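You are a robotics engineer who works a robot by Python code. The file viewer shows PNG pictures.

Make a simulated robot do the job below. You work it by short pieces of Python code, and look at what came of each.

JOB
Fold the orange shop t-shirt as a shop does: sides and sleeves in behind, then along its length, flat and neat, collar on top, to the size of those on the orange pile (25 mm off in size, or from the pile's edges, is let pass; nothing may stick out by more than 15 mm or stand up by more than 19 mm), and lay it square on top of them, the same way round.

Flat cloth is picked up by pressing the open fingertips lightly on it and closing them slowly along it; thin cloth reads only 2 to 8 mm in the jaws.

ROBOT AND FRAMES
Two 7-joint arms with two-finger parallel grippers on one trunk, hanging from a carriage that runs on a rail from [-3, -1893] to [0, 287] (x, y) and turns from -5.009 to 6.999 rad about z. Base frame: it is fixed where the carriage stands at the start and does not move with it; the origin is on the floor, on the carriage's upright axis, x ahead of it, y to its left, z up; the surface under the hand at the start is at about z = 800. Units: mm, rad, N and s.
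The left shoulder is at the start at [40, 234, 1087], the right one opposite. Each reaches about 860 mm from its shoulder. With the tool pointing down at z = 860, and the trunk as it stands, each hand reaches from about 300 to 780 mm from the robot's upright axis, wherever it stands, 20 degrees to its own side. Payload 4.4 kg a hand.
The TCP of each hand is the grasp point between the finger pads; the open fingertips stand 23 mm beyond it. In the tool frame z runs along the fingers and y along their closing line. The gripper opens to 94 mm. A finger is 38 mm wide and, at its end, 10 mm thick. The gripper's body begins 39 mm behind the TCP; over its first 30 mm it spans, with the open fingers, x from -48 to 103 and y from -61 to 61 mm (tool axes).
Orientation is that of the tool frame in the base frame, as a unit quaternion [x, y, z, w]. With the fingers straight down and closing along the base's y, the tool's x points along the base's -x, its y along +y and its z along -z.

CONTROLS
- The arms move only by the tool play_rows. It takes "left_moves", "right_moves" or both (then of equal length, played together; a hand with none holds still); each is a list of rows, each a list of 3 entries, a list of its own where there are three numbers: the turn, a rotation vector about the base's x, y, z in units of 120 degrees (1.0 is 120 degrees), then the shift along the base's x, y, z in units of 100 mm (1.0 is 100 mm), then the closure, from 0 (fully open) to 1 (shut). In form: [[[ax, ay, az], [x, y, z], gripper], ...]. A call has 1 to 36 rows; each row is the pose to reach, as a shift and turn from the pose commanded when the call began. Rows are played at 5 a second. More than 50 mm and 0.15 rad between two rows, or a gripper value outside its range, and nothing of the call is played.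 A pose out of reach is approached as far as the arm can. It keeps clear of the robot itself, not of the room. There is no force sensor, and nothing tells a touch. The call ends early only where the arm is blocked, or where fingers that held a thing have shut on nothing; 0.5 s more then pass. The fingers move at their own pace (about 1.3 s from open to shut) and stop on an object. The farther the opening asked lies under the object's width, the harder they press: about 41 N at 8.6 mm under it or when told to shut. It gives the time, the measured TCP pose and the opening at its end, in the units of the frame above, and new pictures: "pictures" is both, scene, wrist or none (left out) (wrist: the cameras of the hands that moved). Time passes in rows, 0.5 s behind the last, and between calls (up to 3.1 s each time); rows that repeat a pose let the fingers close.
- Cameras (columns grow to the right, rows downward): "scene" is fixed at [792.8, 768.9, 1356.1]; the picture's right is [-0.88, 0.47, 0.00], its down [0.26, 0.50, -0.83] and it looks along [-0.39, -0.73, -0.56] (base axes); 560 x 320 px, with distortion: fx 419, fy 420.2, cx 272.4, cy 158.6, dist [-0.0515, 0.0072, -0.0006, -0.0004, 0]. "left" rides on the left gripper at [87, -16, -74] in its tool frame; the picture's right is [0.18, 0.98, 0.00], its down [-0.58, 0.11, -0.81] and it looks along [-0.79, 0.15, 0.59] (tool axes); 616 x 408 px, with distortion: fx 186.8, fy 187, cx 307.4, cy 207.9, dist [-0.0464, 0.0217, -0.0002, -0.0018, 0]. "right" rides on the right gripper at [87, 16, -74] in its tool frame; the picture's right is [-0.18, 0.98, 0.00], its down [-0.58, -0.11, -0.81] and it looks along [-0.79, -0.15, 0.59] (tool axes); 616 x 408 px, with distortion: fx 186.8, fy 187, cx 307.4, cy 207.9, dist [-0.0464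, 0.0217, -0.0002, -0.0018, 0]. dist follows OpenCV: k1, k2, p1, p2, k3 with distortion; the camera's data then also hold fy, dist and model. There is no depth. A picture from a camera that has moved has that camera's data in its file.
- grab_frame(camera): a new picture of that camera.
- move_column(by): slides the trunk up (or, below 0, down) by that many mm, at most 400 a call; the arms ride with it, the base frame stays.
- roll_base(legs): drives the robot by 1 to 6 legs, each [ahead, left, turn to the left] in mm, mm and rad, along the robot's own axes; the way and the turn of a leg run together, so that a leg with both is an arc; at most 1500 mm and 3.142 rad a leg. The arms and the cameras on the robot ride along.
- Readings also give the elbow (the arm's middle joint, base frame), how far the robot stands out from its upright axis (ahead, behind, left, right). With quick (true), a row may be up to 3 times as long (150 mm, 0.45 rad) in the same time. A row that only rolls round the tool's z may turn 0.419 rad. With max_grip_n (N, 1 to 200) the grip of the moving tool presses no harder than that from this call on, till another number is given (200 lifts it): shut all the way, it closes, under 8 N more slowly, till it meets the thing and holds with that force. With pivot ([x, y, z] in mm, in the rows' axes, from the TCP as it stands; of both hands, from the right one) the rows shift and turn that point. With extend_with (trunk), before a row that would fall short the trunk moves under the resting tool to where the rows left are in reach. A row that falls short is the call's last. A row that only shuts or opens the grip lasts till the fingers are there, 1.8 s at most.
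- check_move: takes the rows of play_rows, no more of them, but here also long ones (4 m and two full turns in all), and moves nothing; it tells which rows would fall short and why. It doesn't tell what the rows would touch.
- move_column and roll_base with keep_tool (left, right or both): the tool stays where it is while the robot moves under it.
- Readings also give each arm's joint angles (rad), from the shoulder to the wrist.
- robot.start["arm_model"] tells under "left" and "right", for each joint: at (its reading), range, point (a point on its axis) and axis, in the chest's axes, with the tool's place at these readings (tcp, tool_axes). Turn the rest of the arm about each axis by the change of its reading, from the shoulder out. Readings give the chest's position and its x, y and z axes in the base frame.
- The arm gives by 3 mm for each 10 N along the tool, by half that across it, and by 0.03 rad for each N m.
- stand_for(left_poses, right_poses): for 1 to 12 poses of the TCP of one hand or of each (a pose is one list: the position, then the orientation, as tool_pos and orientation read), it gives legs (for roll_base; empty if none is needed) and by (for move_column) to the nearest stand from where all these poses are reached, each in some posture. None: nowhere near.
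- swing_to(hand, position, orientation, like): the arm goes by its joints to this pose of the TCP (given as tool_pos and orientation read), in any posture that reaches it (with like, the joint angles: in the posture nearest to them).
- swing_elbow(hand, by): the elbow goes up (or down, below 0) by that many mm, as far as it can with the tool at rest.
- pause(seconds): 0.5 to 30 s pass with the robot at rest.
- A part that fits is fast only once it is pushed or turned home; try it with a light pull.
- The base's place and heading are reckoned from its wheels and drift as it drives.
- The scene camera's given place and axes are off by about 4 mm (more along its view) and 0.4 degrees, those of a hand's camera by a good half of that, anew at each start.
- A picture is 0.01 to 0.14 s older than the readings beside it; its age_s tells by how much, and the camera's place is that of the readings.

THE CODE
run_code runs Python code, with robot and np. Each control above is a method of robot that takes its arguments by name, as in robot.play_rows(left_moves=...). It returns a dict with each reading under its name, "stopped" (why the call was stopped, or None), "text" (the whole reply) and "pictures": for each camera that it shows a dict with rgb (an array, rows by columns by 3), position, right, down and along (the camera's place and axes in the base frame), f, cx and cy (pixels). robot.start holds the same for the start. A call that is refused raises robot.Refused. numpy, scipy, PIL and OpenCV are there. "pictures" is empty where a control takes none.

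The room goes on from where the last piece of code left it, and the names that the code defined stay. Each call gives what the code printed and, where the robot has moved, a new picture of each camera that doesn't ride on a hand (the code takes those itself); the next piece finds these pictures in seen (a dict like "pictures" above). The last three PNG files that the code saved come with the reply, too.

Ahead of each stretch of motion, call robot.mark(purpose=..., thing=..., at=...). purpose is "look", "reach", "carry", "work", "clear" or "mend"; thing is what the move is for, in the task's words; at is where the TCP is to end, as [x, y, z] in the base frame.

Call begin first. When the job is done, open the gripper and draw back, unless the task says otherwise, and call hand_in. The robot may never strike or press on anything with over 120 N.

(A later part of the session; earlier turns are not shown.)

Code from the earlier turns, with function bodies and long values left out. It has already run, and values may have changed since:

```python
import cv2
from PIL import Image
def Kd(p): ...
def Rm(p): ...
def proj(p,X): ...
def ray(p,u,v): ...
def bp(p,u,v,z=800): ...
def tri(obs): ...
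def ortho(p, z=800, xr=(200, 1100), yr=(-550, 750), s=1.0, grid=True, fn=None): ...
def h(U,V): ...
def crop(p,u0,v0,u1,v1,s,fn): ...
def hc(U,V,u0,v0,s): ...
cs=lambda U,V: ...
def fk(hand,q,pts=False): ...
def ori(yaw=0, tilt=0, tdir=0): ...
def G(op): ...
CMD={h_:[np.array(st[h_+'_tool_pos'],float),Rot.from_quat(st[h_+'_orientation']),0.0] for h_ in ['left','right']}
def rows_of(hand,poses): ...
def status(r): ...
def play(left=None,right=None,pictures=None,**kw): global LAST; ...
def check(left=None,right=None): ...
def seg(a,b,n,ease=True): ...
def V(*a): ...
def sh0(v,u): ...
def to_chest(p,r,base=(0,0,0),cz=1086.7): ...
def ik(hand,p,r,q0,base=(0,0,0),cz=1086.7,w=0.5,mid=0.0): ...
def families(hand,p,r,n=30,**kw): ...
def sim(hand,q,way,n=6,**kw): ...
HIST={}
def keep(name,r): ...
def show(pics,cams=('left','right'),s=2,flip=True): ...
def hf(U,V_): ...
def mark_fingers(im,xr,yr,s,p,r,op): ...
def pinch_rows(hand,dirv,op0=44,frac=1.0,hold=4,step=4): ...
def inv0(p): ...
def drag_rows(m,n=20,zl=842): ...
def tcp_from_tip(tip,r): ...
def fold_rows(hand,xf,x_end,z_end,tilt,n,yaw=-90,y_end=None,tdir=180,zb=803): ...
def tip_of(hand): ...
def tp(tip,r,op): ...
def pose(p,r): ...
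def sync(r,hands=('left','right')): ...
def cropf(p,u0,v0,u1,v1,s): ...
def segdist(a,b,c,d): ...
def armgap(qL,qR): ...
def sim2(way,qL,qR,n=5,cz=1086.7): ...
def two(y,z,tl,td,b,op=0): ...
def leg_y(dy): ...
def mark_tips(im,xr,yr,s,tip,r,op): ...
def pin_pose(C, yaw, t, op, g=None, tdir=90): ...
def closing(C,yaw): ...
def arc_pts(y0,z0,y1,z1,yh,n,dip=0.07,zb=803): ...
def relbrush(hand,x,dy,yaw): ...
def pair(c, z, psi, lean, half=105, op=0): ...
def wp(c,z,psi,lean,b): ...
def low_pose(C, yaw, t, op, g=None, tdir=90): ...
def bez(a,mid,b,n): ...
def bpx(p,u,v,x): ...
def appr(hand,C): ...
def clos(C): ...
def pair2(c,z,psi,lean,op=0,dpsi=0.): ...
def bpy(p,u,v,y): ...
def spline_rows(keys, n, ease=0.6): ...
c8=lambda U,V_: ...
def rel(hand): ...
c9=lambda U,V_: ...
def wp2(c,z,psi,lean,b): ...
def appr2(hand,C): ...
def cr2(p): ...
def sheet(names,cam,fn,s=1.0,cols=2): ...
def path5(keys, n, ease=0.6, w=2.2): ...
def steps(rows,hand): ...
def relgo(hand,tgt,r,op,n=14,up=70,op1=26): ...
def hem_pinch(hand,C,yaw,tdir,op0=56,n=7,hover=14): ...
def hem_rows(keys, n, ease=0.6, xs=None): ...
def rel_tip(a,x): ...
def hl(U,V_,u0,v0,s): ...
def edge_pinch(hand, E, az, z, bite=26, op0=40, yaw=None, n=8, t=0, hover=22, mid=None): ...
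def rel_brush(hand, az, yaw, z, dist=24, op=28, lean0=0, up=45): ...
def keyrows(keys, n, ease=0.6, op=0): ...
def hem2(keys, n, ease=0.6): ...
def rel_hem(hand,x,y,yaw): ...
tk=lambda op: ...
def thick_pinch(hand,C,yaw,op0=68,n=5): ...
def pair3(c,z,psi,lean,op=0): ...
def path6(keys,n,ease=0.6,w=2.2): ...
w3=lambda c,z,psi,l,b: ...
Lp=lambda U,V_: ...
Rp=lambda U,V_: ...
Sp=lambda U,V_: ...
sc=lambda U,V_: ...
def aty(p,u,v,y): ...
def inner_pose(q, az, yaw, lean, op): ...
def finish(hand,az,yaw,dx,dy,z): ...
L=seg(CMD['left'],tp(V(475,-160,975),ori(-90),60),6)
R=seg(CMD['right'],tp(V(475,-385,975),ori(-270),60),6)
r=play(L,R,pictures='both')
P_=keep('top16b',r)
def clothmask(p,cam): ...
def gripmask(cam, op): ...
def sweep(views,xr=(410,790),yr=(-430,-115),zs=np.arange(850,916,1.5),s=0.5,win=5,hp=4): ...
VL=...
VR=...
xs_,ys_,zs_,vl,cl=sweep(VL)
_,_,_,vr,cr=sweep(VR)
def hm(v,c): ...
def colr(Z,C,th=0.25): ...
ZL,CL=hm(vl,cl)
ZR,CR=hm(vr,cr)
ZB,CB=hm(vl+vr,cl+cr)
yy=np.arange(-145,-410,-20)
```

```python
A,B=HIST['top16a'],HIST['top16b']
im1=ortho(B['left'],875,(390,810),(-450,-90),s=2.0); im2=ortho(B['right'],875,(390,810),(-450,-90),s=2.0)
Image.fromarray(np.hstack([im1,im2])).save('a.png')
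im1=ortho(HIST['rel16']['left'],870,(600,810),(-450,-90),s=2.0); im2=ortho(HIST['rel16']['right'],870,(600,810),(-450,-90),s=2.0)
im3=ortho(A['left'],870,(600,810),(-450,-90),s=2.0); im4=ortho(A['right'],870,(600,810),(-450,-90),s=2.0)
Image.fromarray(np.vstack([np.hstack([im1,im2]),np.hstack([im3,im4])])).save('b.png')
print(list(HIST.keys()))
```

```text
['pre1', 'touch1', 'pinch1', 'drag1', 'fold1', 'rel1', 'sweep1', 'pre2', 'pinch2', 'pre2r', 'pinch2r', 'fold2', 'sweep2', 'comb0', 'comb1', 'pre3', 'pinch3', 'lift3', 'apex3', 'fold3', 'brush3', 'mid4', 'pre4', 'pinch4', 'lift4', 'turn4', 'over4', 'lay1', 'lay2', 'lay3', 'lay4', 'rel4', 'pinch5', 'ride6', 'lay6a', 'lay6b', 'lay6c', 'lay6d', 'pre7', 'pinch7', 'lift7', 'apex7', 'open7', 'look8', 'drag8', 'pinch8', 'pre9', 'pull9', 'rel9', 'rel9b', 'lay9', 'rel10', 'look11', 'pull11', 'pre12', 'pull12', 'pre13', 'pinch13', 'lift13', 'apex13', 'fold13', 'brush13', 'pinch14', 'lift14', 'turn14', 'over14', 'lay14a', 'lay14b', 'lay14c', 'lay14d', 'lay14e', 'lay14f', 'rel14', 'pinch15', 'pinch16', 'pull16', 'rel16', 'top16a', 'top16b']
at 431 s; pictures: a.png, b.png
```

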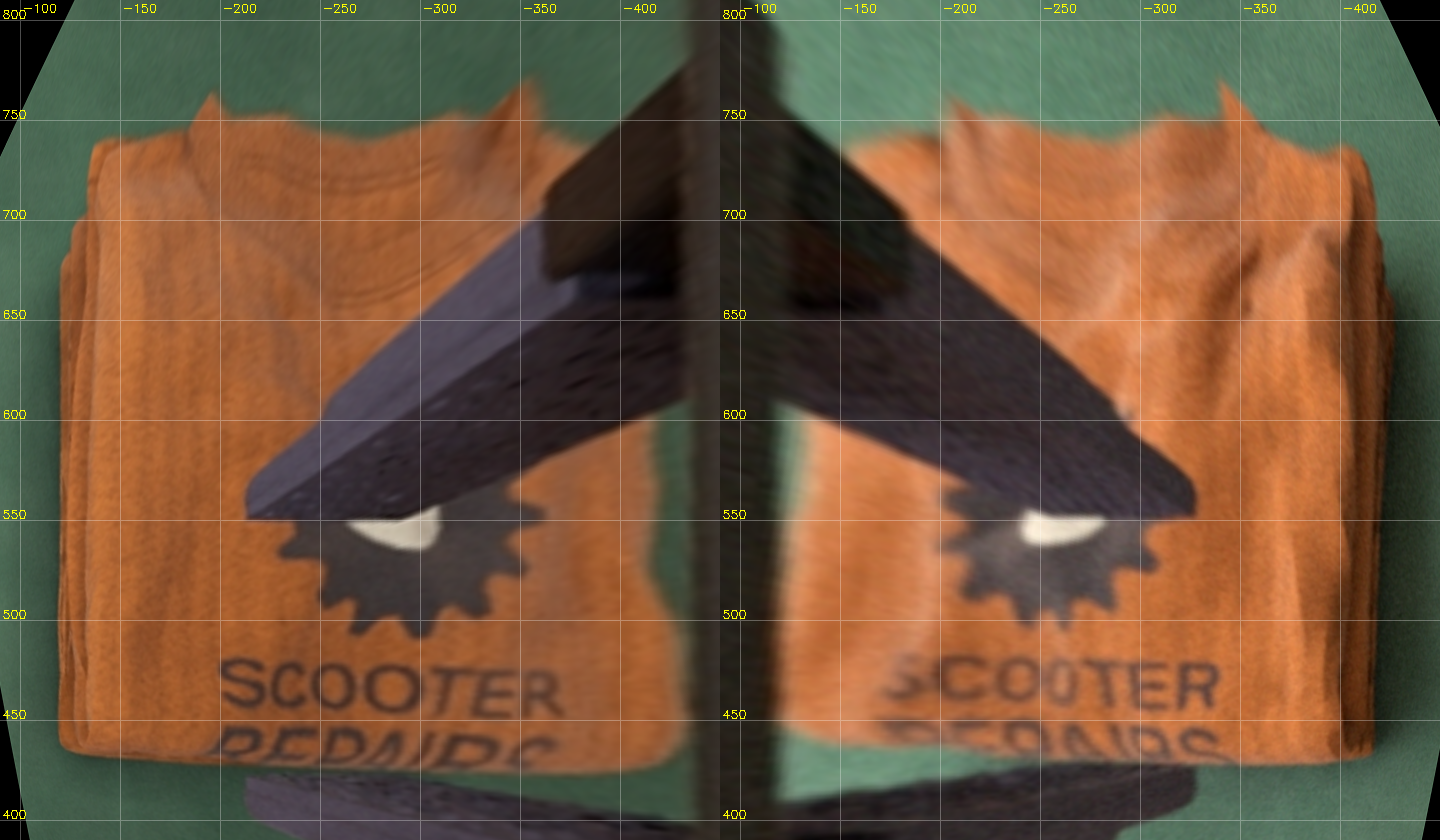

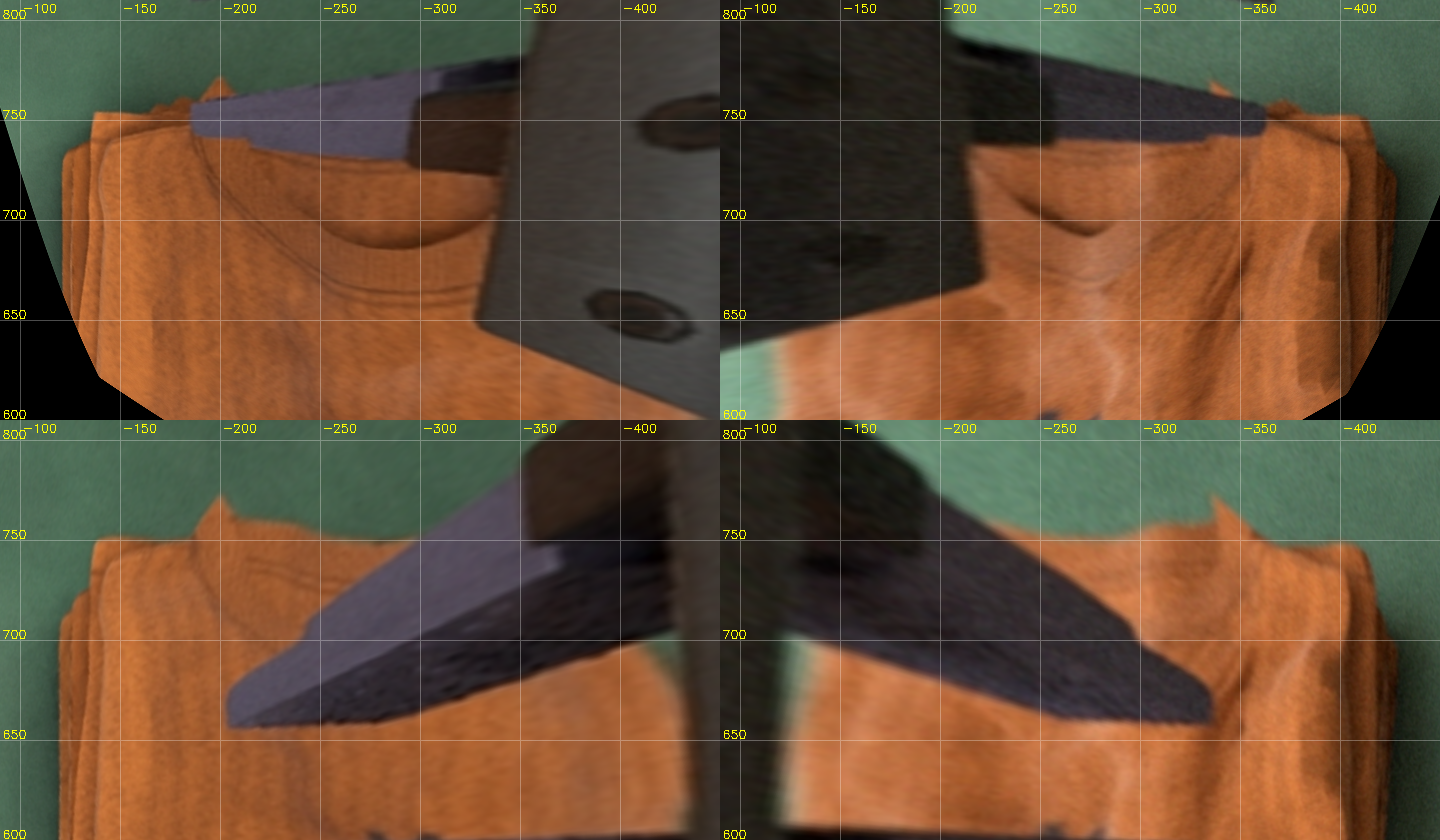

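```python
def ep2(hand,E,az,z,yaw,t):
    nv=V(np.cos(np.radians(az)),np.sin(np.radians(az)),0); C=V(E[0],E[1],z)-24*nv
    P=lambda dz,op,g=None: pin_pose(C+V(0,0,dz),yaw,t,op,g,tdir=az+180)
    p0=CMD[hand][0]; hv=P(22,32)
    a=bez(CMD[hand],V(hv[0][0]-40,hv[0][1],p0[2]-20),hv,10)
    a+=seg(a[-1],P(0,32),4)
    for op in (28,24,20,16): a.append(P(0,op))
    for op in (9,4,3,3): a.append(P(0,op,1.0))
    a+=seg(a[-1],tp(V(C[0]+5,C[1],z+15),ori(yaw,3,az),0),4)
    return a
L=ep2('left',(746,-166),8,867.5,-82,-1.0); R=ep2('right',(744,-382),-12,866,-282,-1.0)
print(len(L),steps(L,'left'),steps(R,'right'))
c=check(L,R)
```

```text
26 (np.float64(39.8), 0.017) (np.float64(39.5), 0.026)
left hand would fall short: row 10, 11, 12, 13, 14, 15 (row 10: the arm is stretched; short by 7.0 mm and 0.0 rad; another posture of the arm reaches the last pose; with extend_with the robot looks for a place from which the rows are in reach)
right hand would fall short: row 10, 11, 12, 13, 14, 15 (row 10: the arm is stretched; short by 6.0 mm and 0.0 rad; another posture of the arm reaches the last pose; with extend_with the robot looks for a place from which the rows are in reach)
at 431 s; pictures: scene
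```

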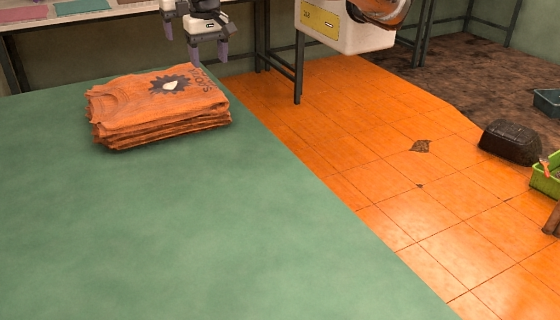

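```python
def ep2(hand,E,az,z,yaw,t):
    nv=V(np.cos(np.radians(az)),np.sin(np.radians(az)),0); C=V(E[0],E[1],z)-24*nv
    P=lambda dz,op,g=None: pin_pose(C+V(0,0,dz+op*np.sin(np.radians(t))),yaw,t,op,g,tdir=az+180)
    p0=CMD[hand][0]; hv=P(22,31)
    a=bez(CMD[hand],V(hv[0][0]-40,hv[0][1],p0[2]-20),hv,10)
    a+=seg(a[-1],P(0,31),4)
    for op in (27,23,19,16): a.append(P(0,op))
    for op in (9,4,3,3): a.append(P(0,op,1.0))
    a+=seg(a[-1],tp(V(C[0]+5,C[1],z+15),ori(yaw,5,az),0),4)
    return a
L=ep2('left',(746,-166),8,867.2,-82,-3.8); R=ep2('right',(744,-382),-12,865.7,-282,-3.8)
print(len(L),steps(L,'left'),steps(R,'right'))
c=check(L,R)
if 'every row' in c['text']:
    robot.mark(purpose='reach',thing='shoulders of the orange t-shirt',at=[727,-169,905])
    r=play(L,R,pictures='both'); P_=keep('pinch17',r)
    show(P_); crop(P_['scene'],75,20,255,160,8,'b.png')
```

```text
26 (np.float64(39.5), 0.019) (np.float64(39.2), 0.027)
every row is in reach
wall 112.5
t 436.6 stopped None base [0.2, -276.1, -0.003] chest [-0.6, -272.2, 1091.1]
  left [ 725.6 -169.9  904.3] err [ 0.4 -0.3 -0.8] [-0.   0.1 -0.1] open 1.9 q [1.646, 0.08, -1.958, 0.634, 1.873, -1.342, -0.909] elb [416.0, -39.0, 1107.0]
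  right [ 723.2 -376.8  903.5] err [-0.4 -0.2 -0.1] [-0.   0.4  0.1] open 2.4 q [1.695, 0.04, -2.161, 0.623, -1.066, 1.288, 2.269] elb [413.0, -498.0, 1120.0]
at 437 s; pictures: scene, v_left.png, v_right.png, b.png
```

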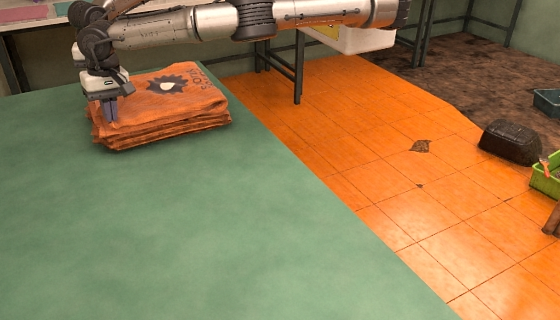

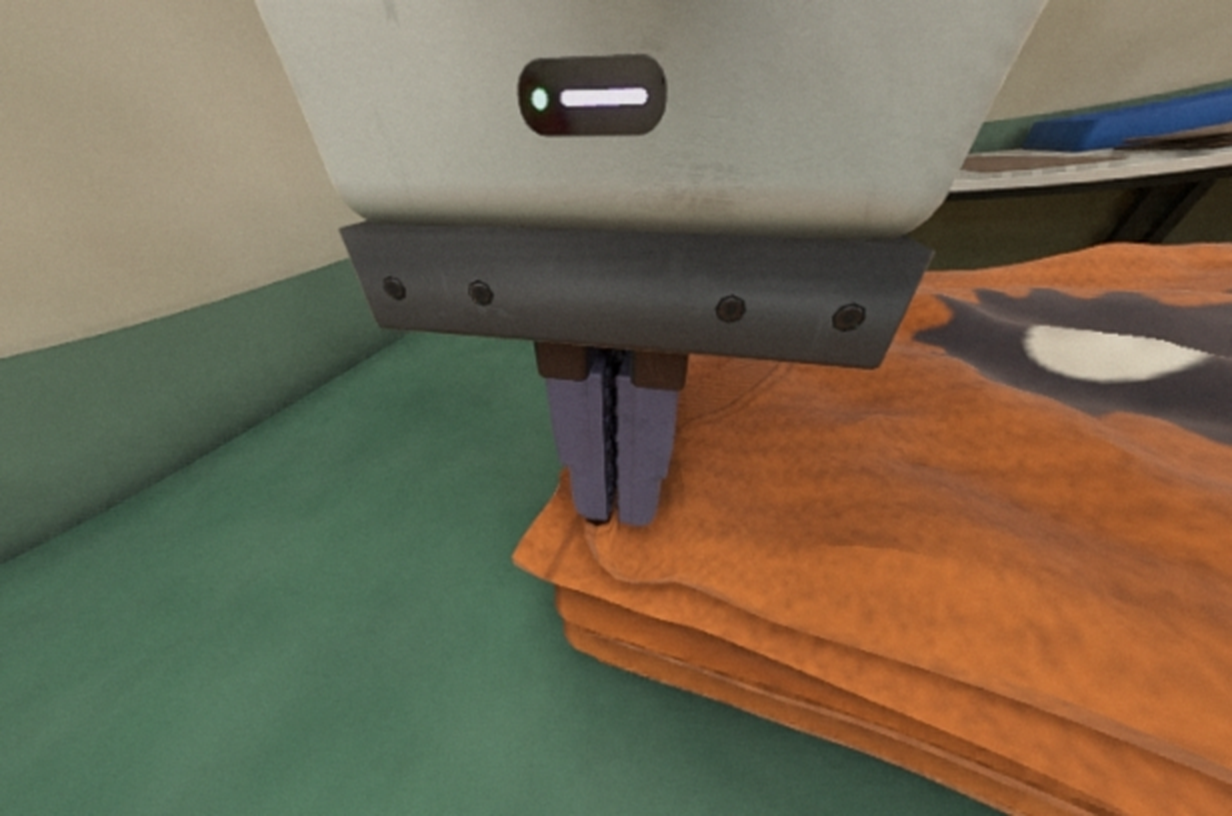

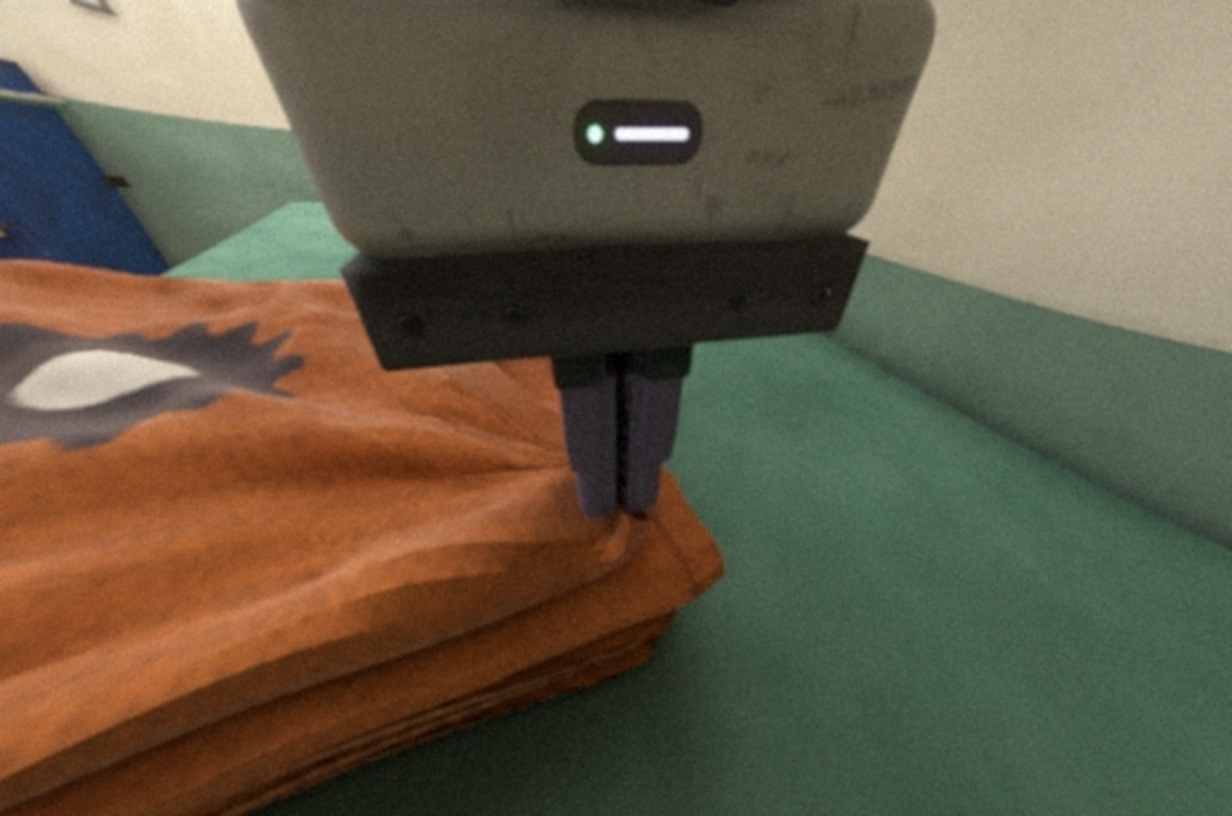

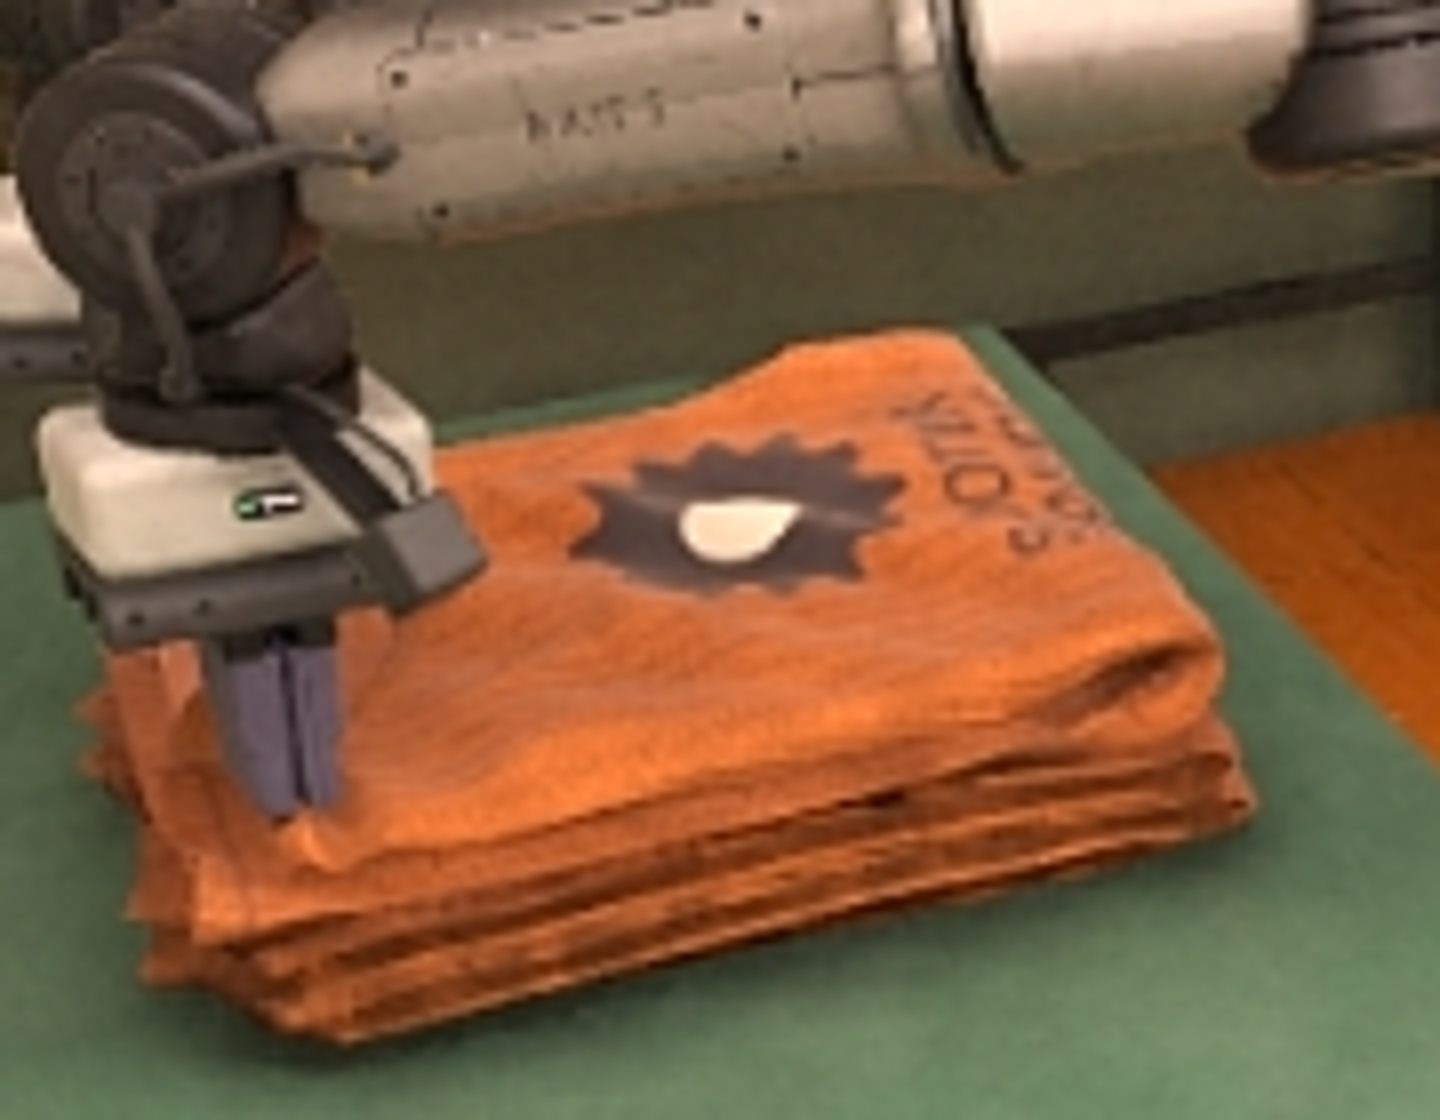

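```python
def finish(hand,az,yaw,dx,dy,z):
    t0=tip_of(hand); nv=V(np.cos(np.radians(az)),np.sin(np.radians(az)),0)
    b=V(t0[0]+dx,t0[1]+dy,z); q=b-6*nv
    a=seg(CMD[hand],inner_pose(q+V(0,0,10),az,yaw,7,0),3)
    a+=seg(a[-1],inner_pose(q+nv*1,az,yaw,8,0),3,False)
    a+=[inner_pose(q+nv*1,az,yaw,8,16),inner_pose(q+nv*1,az,yaw,9,28),inner_pose(q+nv*4,az,yaw,9,28)]
    a+=seg(a[-1],inner_pose(q+nv*22+V(0,0,-1),az,yaw,13,28),3,False)
    a+=seg(a[-1],inner_pose(q+nv*14+V(0,0,50),az,yaw,12,28),3,False)
    return a
L=finish('left',8,-82,9,0.5,871); R=finish('right',-12,-282,10,-3,870.5)
print(steps(L,'left'),steps(R,'right'),L[-1][0],R[-1][0])
c=check(L,R)
if 'every row' in c['text']:
    robot.mark(purpose='work',thing='shoulders of the orange t-shirt, drawn over the hem and stroked flat',at=[759,-166,947])
    r=play(L,R,pictures='both'); P_=keep('rel17',r)
    show(P_); crop(P_['scene'],75,20,255,160,8,'b.png')
```

```text
(np.float64(17.1), 0.023) (np.float64(17.1), 0.023) [ 757.82421818 -165.80578619  947.44771694] [ 756.85084884 -384.54318382  946.94771694]
every row is in reach
wall 110.1
t 440.9 stopped None base [0.2, -276.1, -0.003] chest [-0.2, -272.1, 1091.0]
  left [ 759.1 -166.   947.3] err [ 1.3 -0.2 -0.1] [-0.  -0.2 -0.1] open 28.1 q [1.66, 0.003, -1.906, 0.433, 1.799, -1.332, -1.005] elb [415.0, -68.0, 1114.0]
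  right [ 756.5 -384.5  947.5] err [-0.4  0.   0.6] [0.1 0.1 0. ] open 28.3 q [1.703, -0.024, -2.15, 0.428, -1.101, 1.292, 2.178] elb [411.0, -473.0, 1123.0]
at 441 s; pictures: scene, v_left.png, v_right.png, b.png
```

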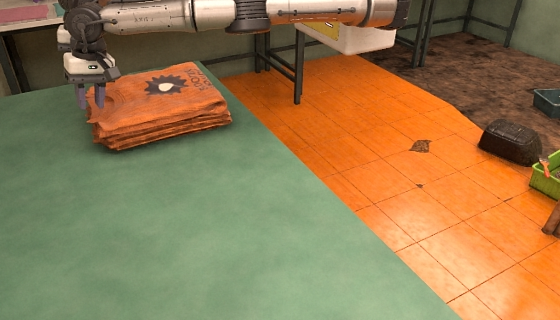

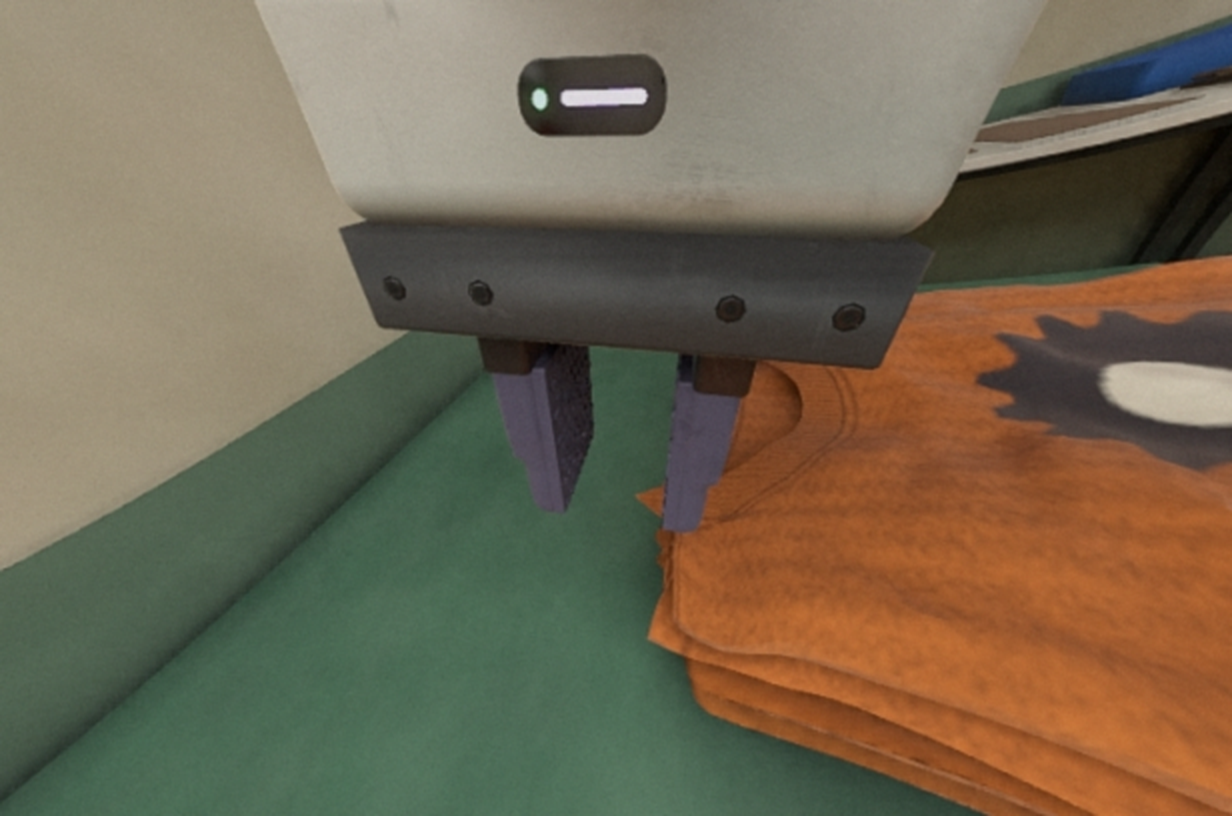

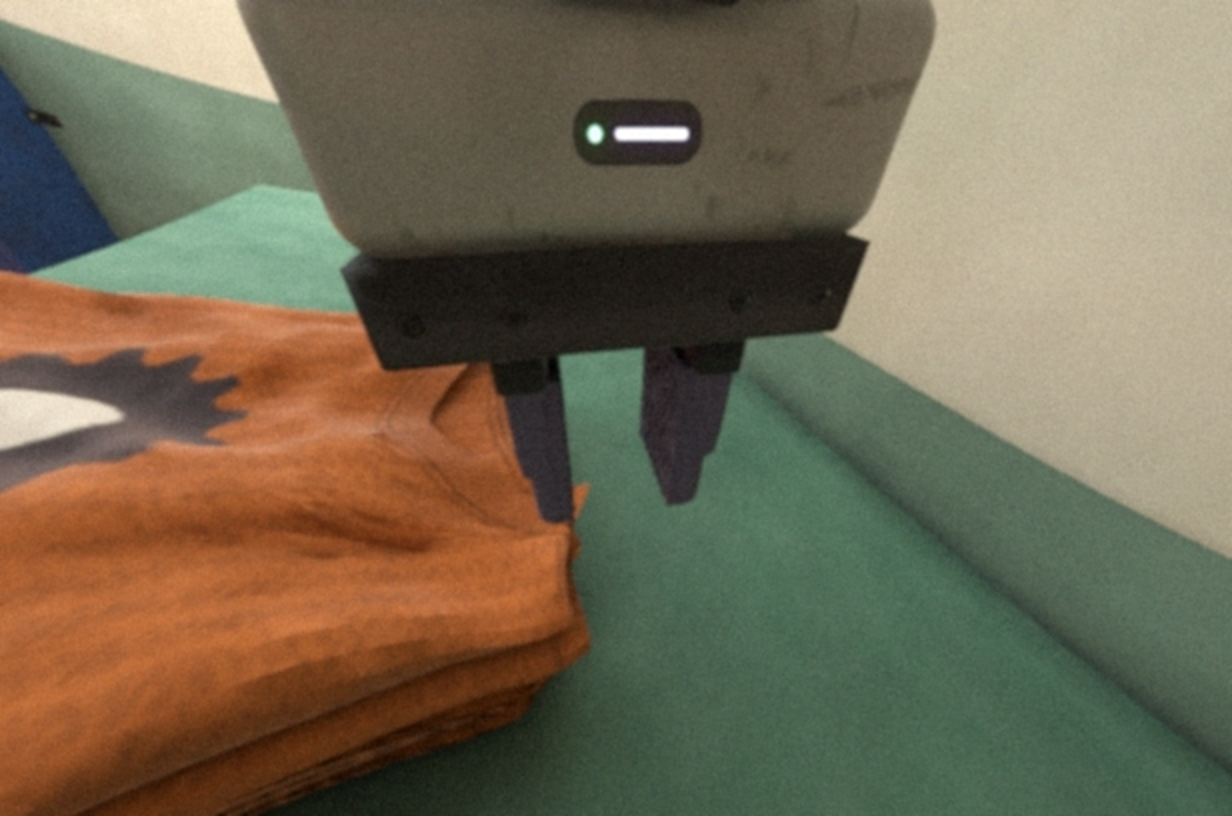

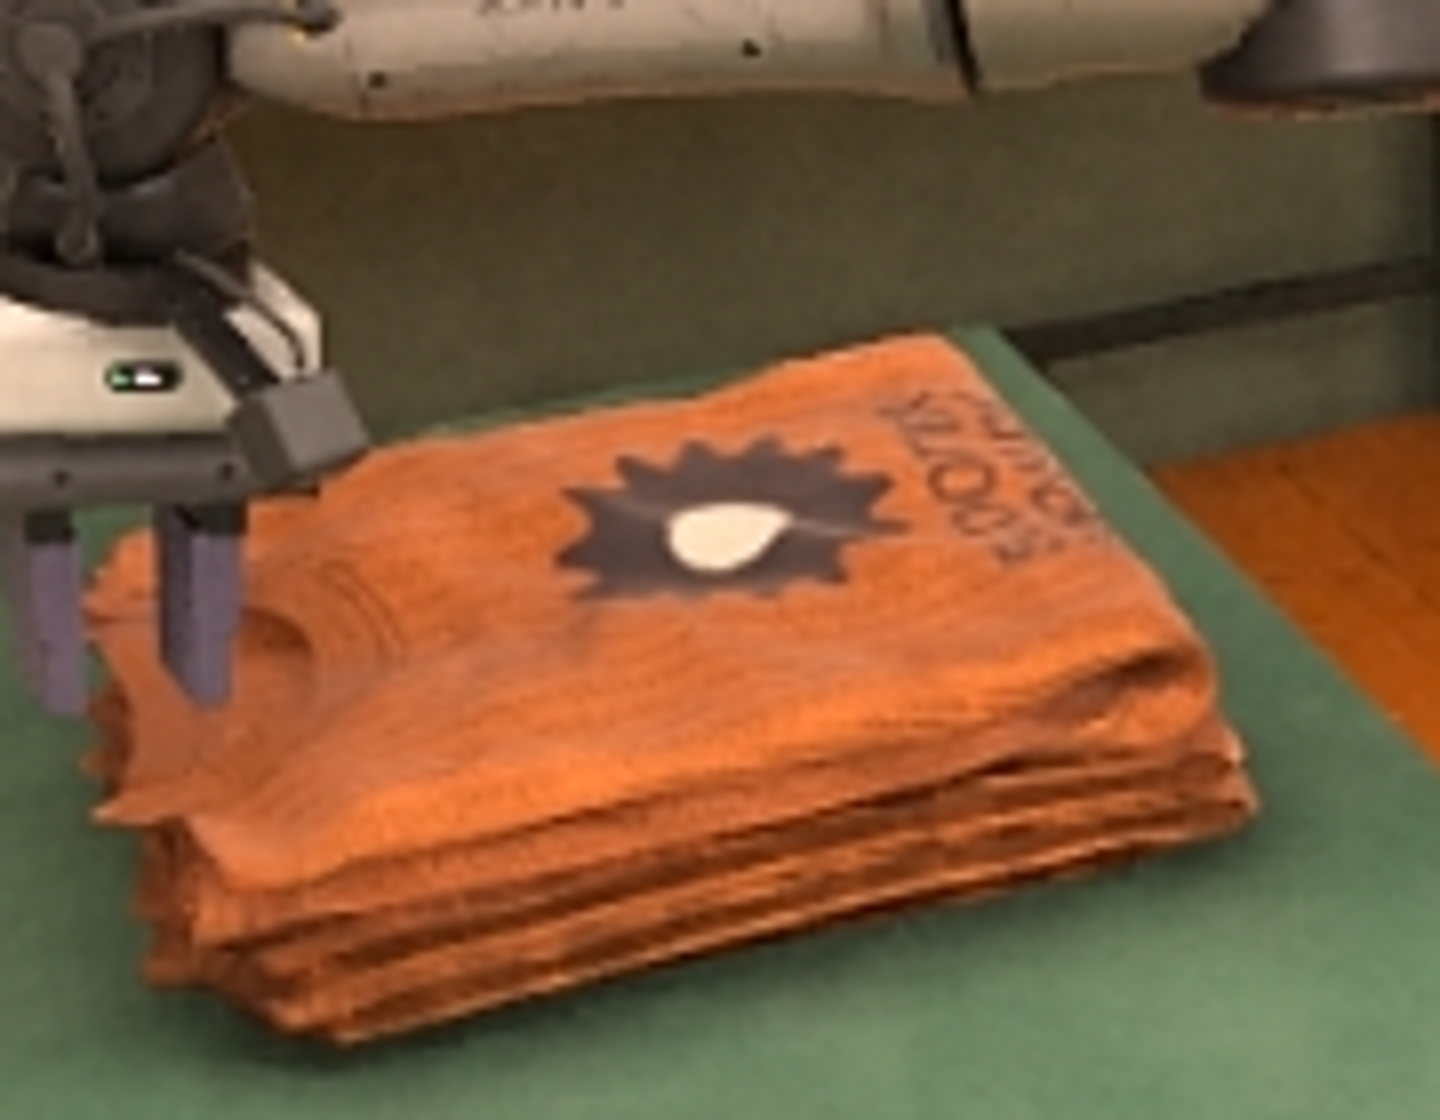

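```python
robot.mark(purpose='clear',thing='folded orange t-shirt on the pile',at=[470,-160,1010])
L=seg(CMD['left'],tp(V(615,-155,978),ori(-88),94),7); R=seg(CMD['right'],tp(V(615,-390,978),ori(-272),94),7)
r=play(L,R,pictures='wrist'); A=keep('top17a',r)
L=seg(CMD['left'],tp(V(470,-160,987),ori(-90),94),6); R=seg(CMD['right'],tp(V(470,-385,987),ori(-270),94),6)
r=play(L,R,pictures='both'); P_=keep('top17b',r)
Image.fromarray(np.vstack([np.hstack([A['left']['rgb'][::-1,::-1],A['right']['rgb'][::-1,::-1]]),np.hstack([P_['left']['rgb'][::-1,::-1],P_['right']['rgb'][::-1,::-1]])])).save('a.png')
crop(P_['scene'],75,20,255,160,8,'b.png')
```

```text
wall 2.5
t 442.7 stopped None base [0.2, -276.1, -0.003] chest [-0.3, -272.0, 1090.2]
  left [ 615.5 -154.3 1001.3] err [0.5 0.7 0.3] [-0.1 -0.1 -0.1] open 94.1 q [1.911, 0.384, -1.941, 1.328, 1.937, -1.422, -0.67] elb [383.0, 73.0, 1199.0]
  right [ 614.3 -390.  1001.1] err [-0.7  0.   0.1] [-0.1 -0.1 -0.3] open 93.6 q [2.028, 0.311, -2.161, 1.321, -1.023, 1.297, 2.405] elb [373.0, -598.0, 1236.0]
wall 2.6
t 444.4 stopped None base [0.2, -276.1, -0.003] chest [-0.2, -272.1, 1090.4]
  left [ 471.2 -160.1 1009.8] err [ 1.2 -0.1 -0.2] [-0.1  0.2  0.2] open 94.1 q [2.04, 0.562, -1.932, 1.918, 1.92, -1.354, -0.316] elb [343.0, 135.0, 1231.0]
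  right [ 469.8 -385.4 1010.3] err [-0.2 -0.4  0.3] [0.1 0.2 0.1] open 93.6 q [2.224, 0.469, -2.171, 1.915, -1.073, 1.168, 2.728] elb [323.0, -655.0, 1286.0]
at 444 s; pictures: scene, a.png, b.png
```

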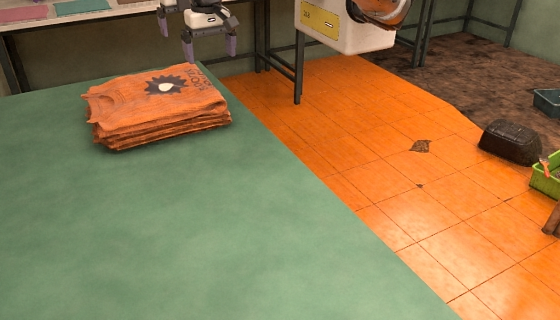

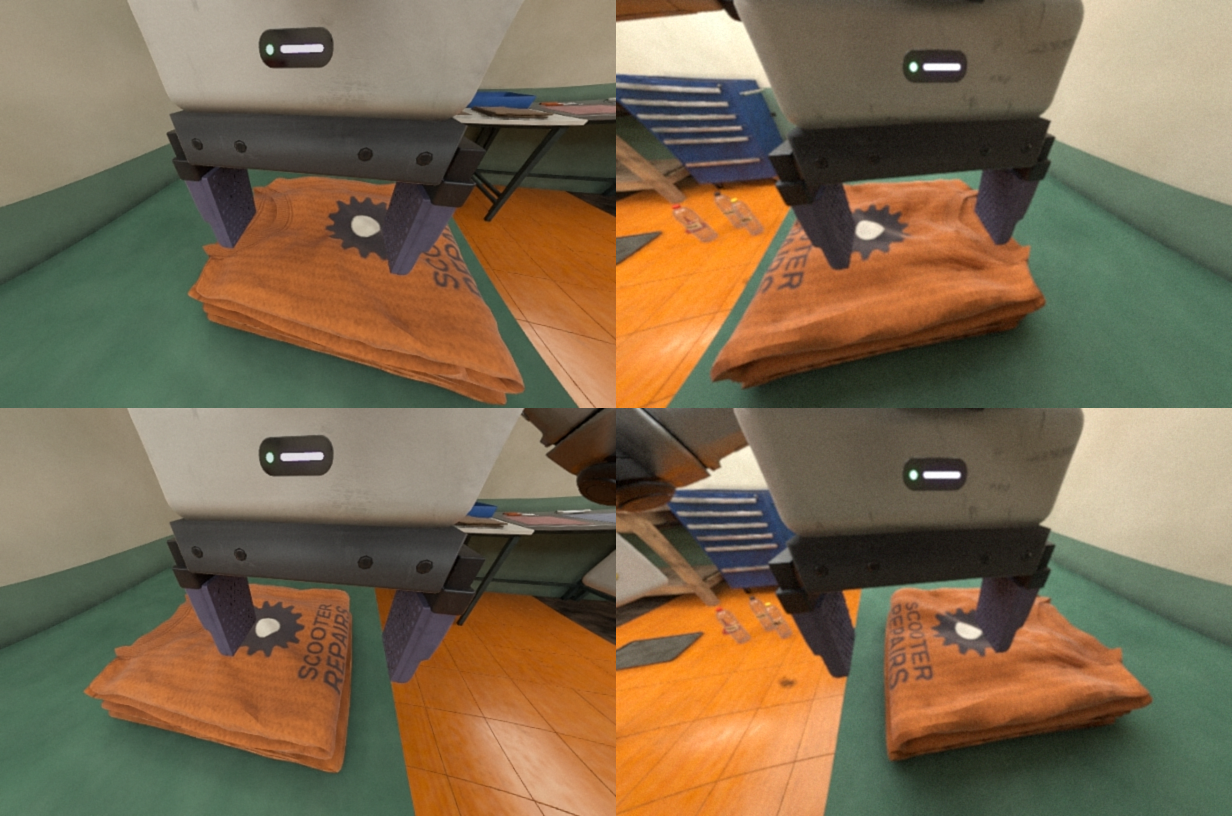

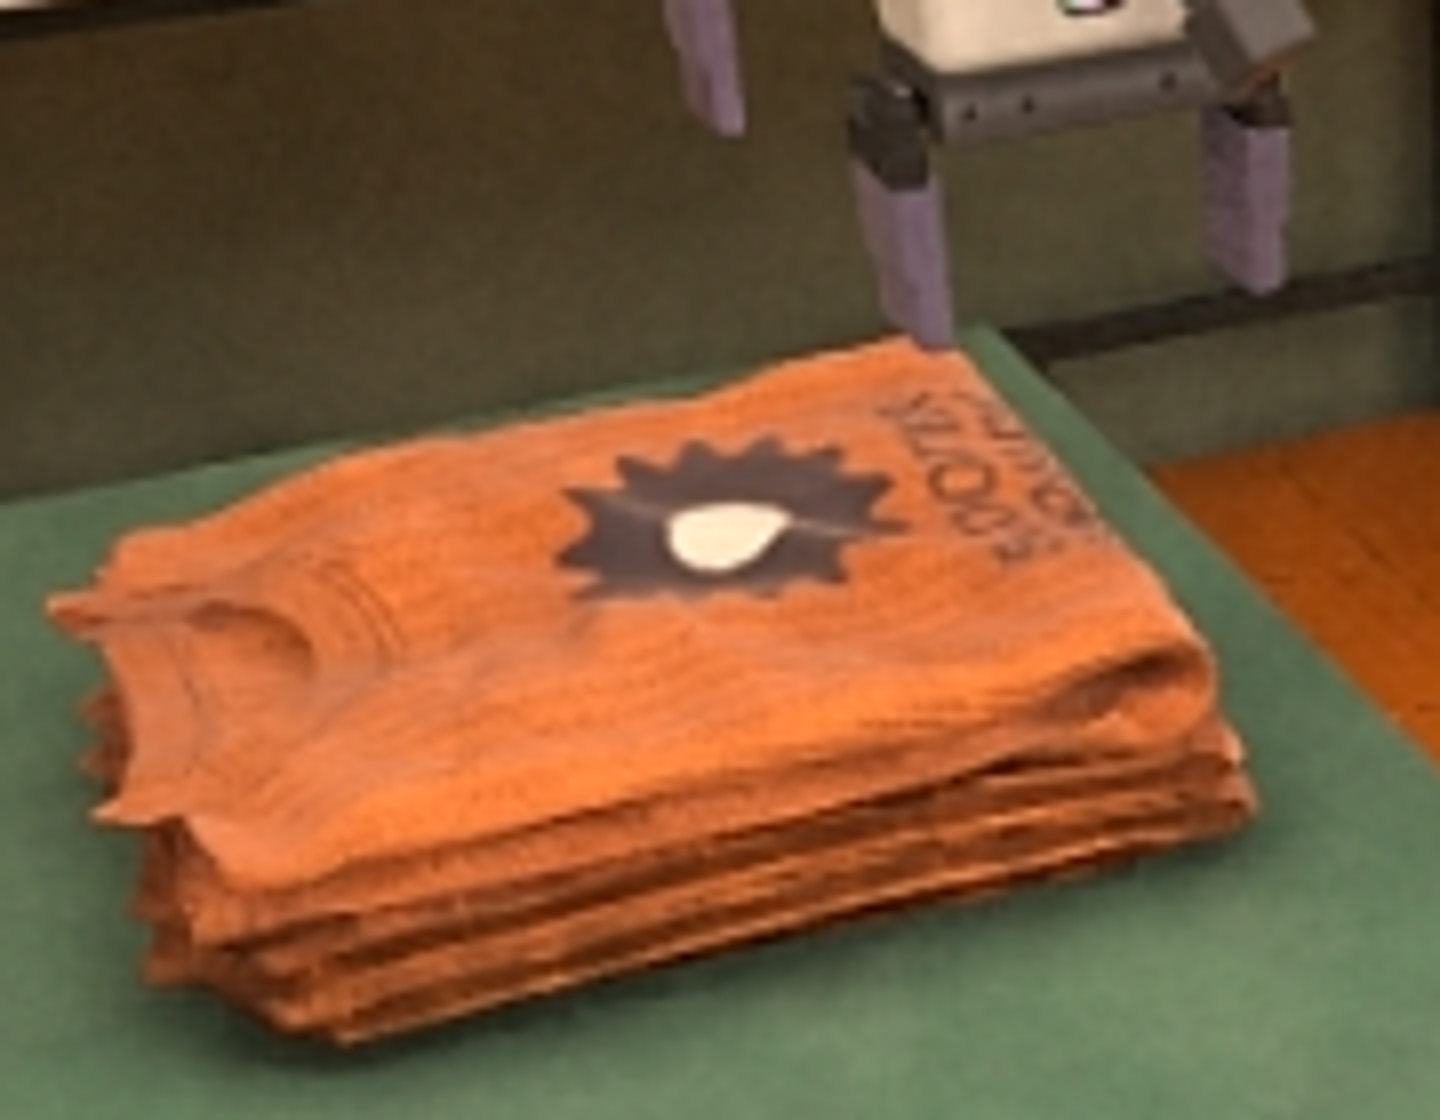

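```python
def gripmask94(cam):
    m=np.ones((408,616),np.uint8)
    if cam=='left':
        cv2.fillPoly(m,[np.array([(120,0),(530,0),(474,128),(490,150),(475,200),(420,280),(386,278),(384,187),(252,173),(260,215),(238,252),(218,250),(182,190),(164,135)])],0)
    else:
        cv2.fillPoly(m,[np.array([(112,0),(472,0),(440,135),(436,180),(398,248),(376,248),(356,215),(358,175),(232,186),(244,225),(238,273),(210,273),(158,200),(150,150)])],0)
    return m[::-1,::-1].astype(np.float32)
VL=[(HIST['rel17']['left'],gripmask('left',28)),(HIST['top17a']['left'],gripmask94('left')),(HIST['top17b']['left'],gripmask94('left'))]
VR=[(HIST['rel17']['right'],gripmask('right',28)),(HIST['top17a']['right'],gripmask94('right')),(HIST['top17b']['right'],gripmask94('right'))]
xs_,ys_,zs_,vl,cl=sweep(VL,win=4); _,_,_,vr,cr=sweep(VR,win=4)
ZL,CL=hm(vl,cl); ZR,CR=hm(vr,cr)
Image.fromarray(np.hstack([colr(ZL-2.5,CL),colr(ZR+2.5,CR)])).save('c.png')
yy=np.arange(-145,-410,-15)
for nm,Z,C in (('L',ZL,CL),('R',ZR,CR)):
    print(nm,' ',yy)
    for x in range(760,430,-20):
        i=np.abs(xs_-x).argmin(); print(x,' '.join(('%4d'%Z[i,np.abs(ys_-y).argmin()] if C[i,np.abs(ys_-y).argmin()]>0.35 else '   .') for y in yy))
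A,B=HIST['top17a'],HIST['top17b']
Image.fromarray(np.hstack([ortho(B['left'],878,(390,810),(-450,-90),s=2.0),ortho(B['right'],878,(390,810),(-450,-90),s=2.0)])).save('a.png')
im1=ortho(HIST['rel17']['left'],868,(600,810),(-450,-90),s=2.0); im2=ortho(HIST['rel17']['right'],868,(600,810),(-450,-90),s=2.0)
im3=ortho(A['left'],870,(600,810),(-450,-90),s=2.0); im4=ortho(A['right'],870,(600,810),(-450,-90),s=2.0)
Image.fromarray(np.vstack([np.hstack([im1,im2]),np.hstack([im3,im4])])).save('b.png')
```

```text
L   [-145 -160 -175 -190 -205 -220 -235 -250 -265 -280 -295 -310 -325 -340 -355 -370 -385 -400]
760  862  871  871  871  871    .    .    .    .    .    .    .    .    .    .    .    .    .
740  862  871  872  869  866    .    .    .    .    .    .    .    .    .    .    .    .    .
720  874  874  874  872  874  877  878  890  868  868    .    .    .    .    .    .    .    .
700  851  877  878  877  875  877  908  907  872  874  880  877    .    .    .    .    .    .
680  887  880  880  878  880  880  878  872  872  875  880    .    .    .    .    .    .    .
660  884  881  881  884  883  883  880  875  872  875  880    .    .    .    .    .    .    .
640  881  881  881  884  886  884  881  878  878  881  884  887    .    .    .    .    .    .
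620  881  881  881  884  889  887  884  880  878  878  880  880  895  895  890    .    .    .
600  881  883  881  889  889  889  887  883  880  878  880  895  895  896  892  892  892  889
580  881  884  887  887  883    .  887  884  883  886  889  893  896  896  895  890  890  889
560  887  886  883  883  887  887  886  883  881  887  889  889  896  896  895  890  887  889
540  886  884  881  880  887  887  887  886  887  887  889  896  896  896  910  890  887  887
520  887  886  883  881  865    .    .    .    .    .    .    .    .    .  908  893  887  887
500  889  889  893  893    .    .    .    .    .    .    .    .    .    .  850    .    .    .
480  892  893  893  893  893  892    .    .    .    .    .    .    .    .    .    .  862    .
460  880  883  889  893  893  890  887  886    .    .    .    .    .    .    .    .    .    .
440    .  862  862  863    .    .    .    .    .    .    .    .    .    .    .    .    .    .
R   [-145 -160 -175 -190 -205 -220 -235 -250 -265 -280 -295 -310 -325 -340 -355 -370 -385 -400]
760    .    .    .    .    .    .    .    .    .    .    .    .    .  862  866  866  868  866
740    .    .    .    .    .    .  866  862  860  860    .    .    .  863  865  866  868  866
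720    .    .    .    .    .    .  868  866  866  866  902  869  871  869  868  866  868  871
700    .    .    .    .    .    .  868  866  866  869  902  877  878  874  869  868  871  872
680    .    .    .    .    .    .  869  869  868  874  883  884  884  881  872  871  875  878
660    .    .    .    .  878  877  875  871  869  874  883  886  887  884  878  874  880  880
640  871  874  877  881  883  881  878  872  874  877  880  884  889  883  883  881  883  878
620  874  875  878  880  881  881  878  877  874  874  877  881  890  883  884  884  884  883
600  883  875  883  886  883  883  880  878  874  878  886  889  890  890  890  881  881  881
580  881  883  884  883  883  883  881  877  880  883  884  887    .  887  884  880  881  878
560  883  887  878  880  883  883  881  881  881  881  881  887  890  890  883  877  880  875
540  875  878  880  875  883  883  883  884    .    .    .    .  850  862  866  877  883  877
520    .  877  862  880    .    .    .    .    .    .    .    .    .  866  881  881  884  872
500    .    .    .    .    .    .    .    .    .    .    .    .  887  886  884  881  886  886
480    .    .    .    .    .    .    .    .    .    .  887  889  887  886  884  883  884  850
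460    .    .    .    .    .    .    .    .    .  884  884  886  887  886  884  877  880  883
440    .    .    .    .    .    .  863  901  902  902  899    .    .    .  869  869  871    .
at 444 s; pictures: c.png, a.png, b.png
```

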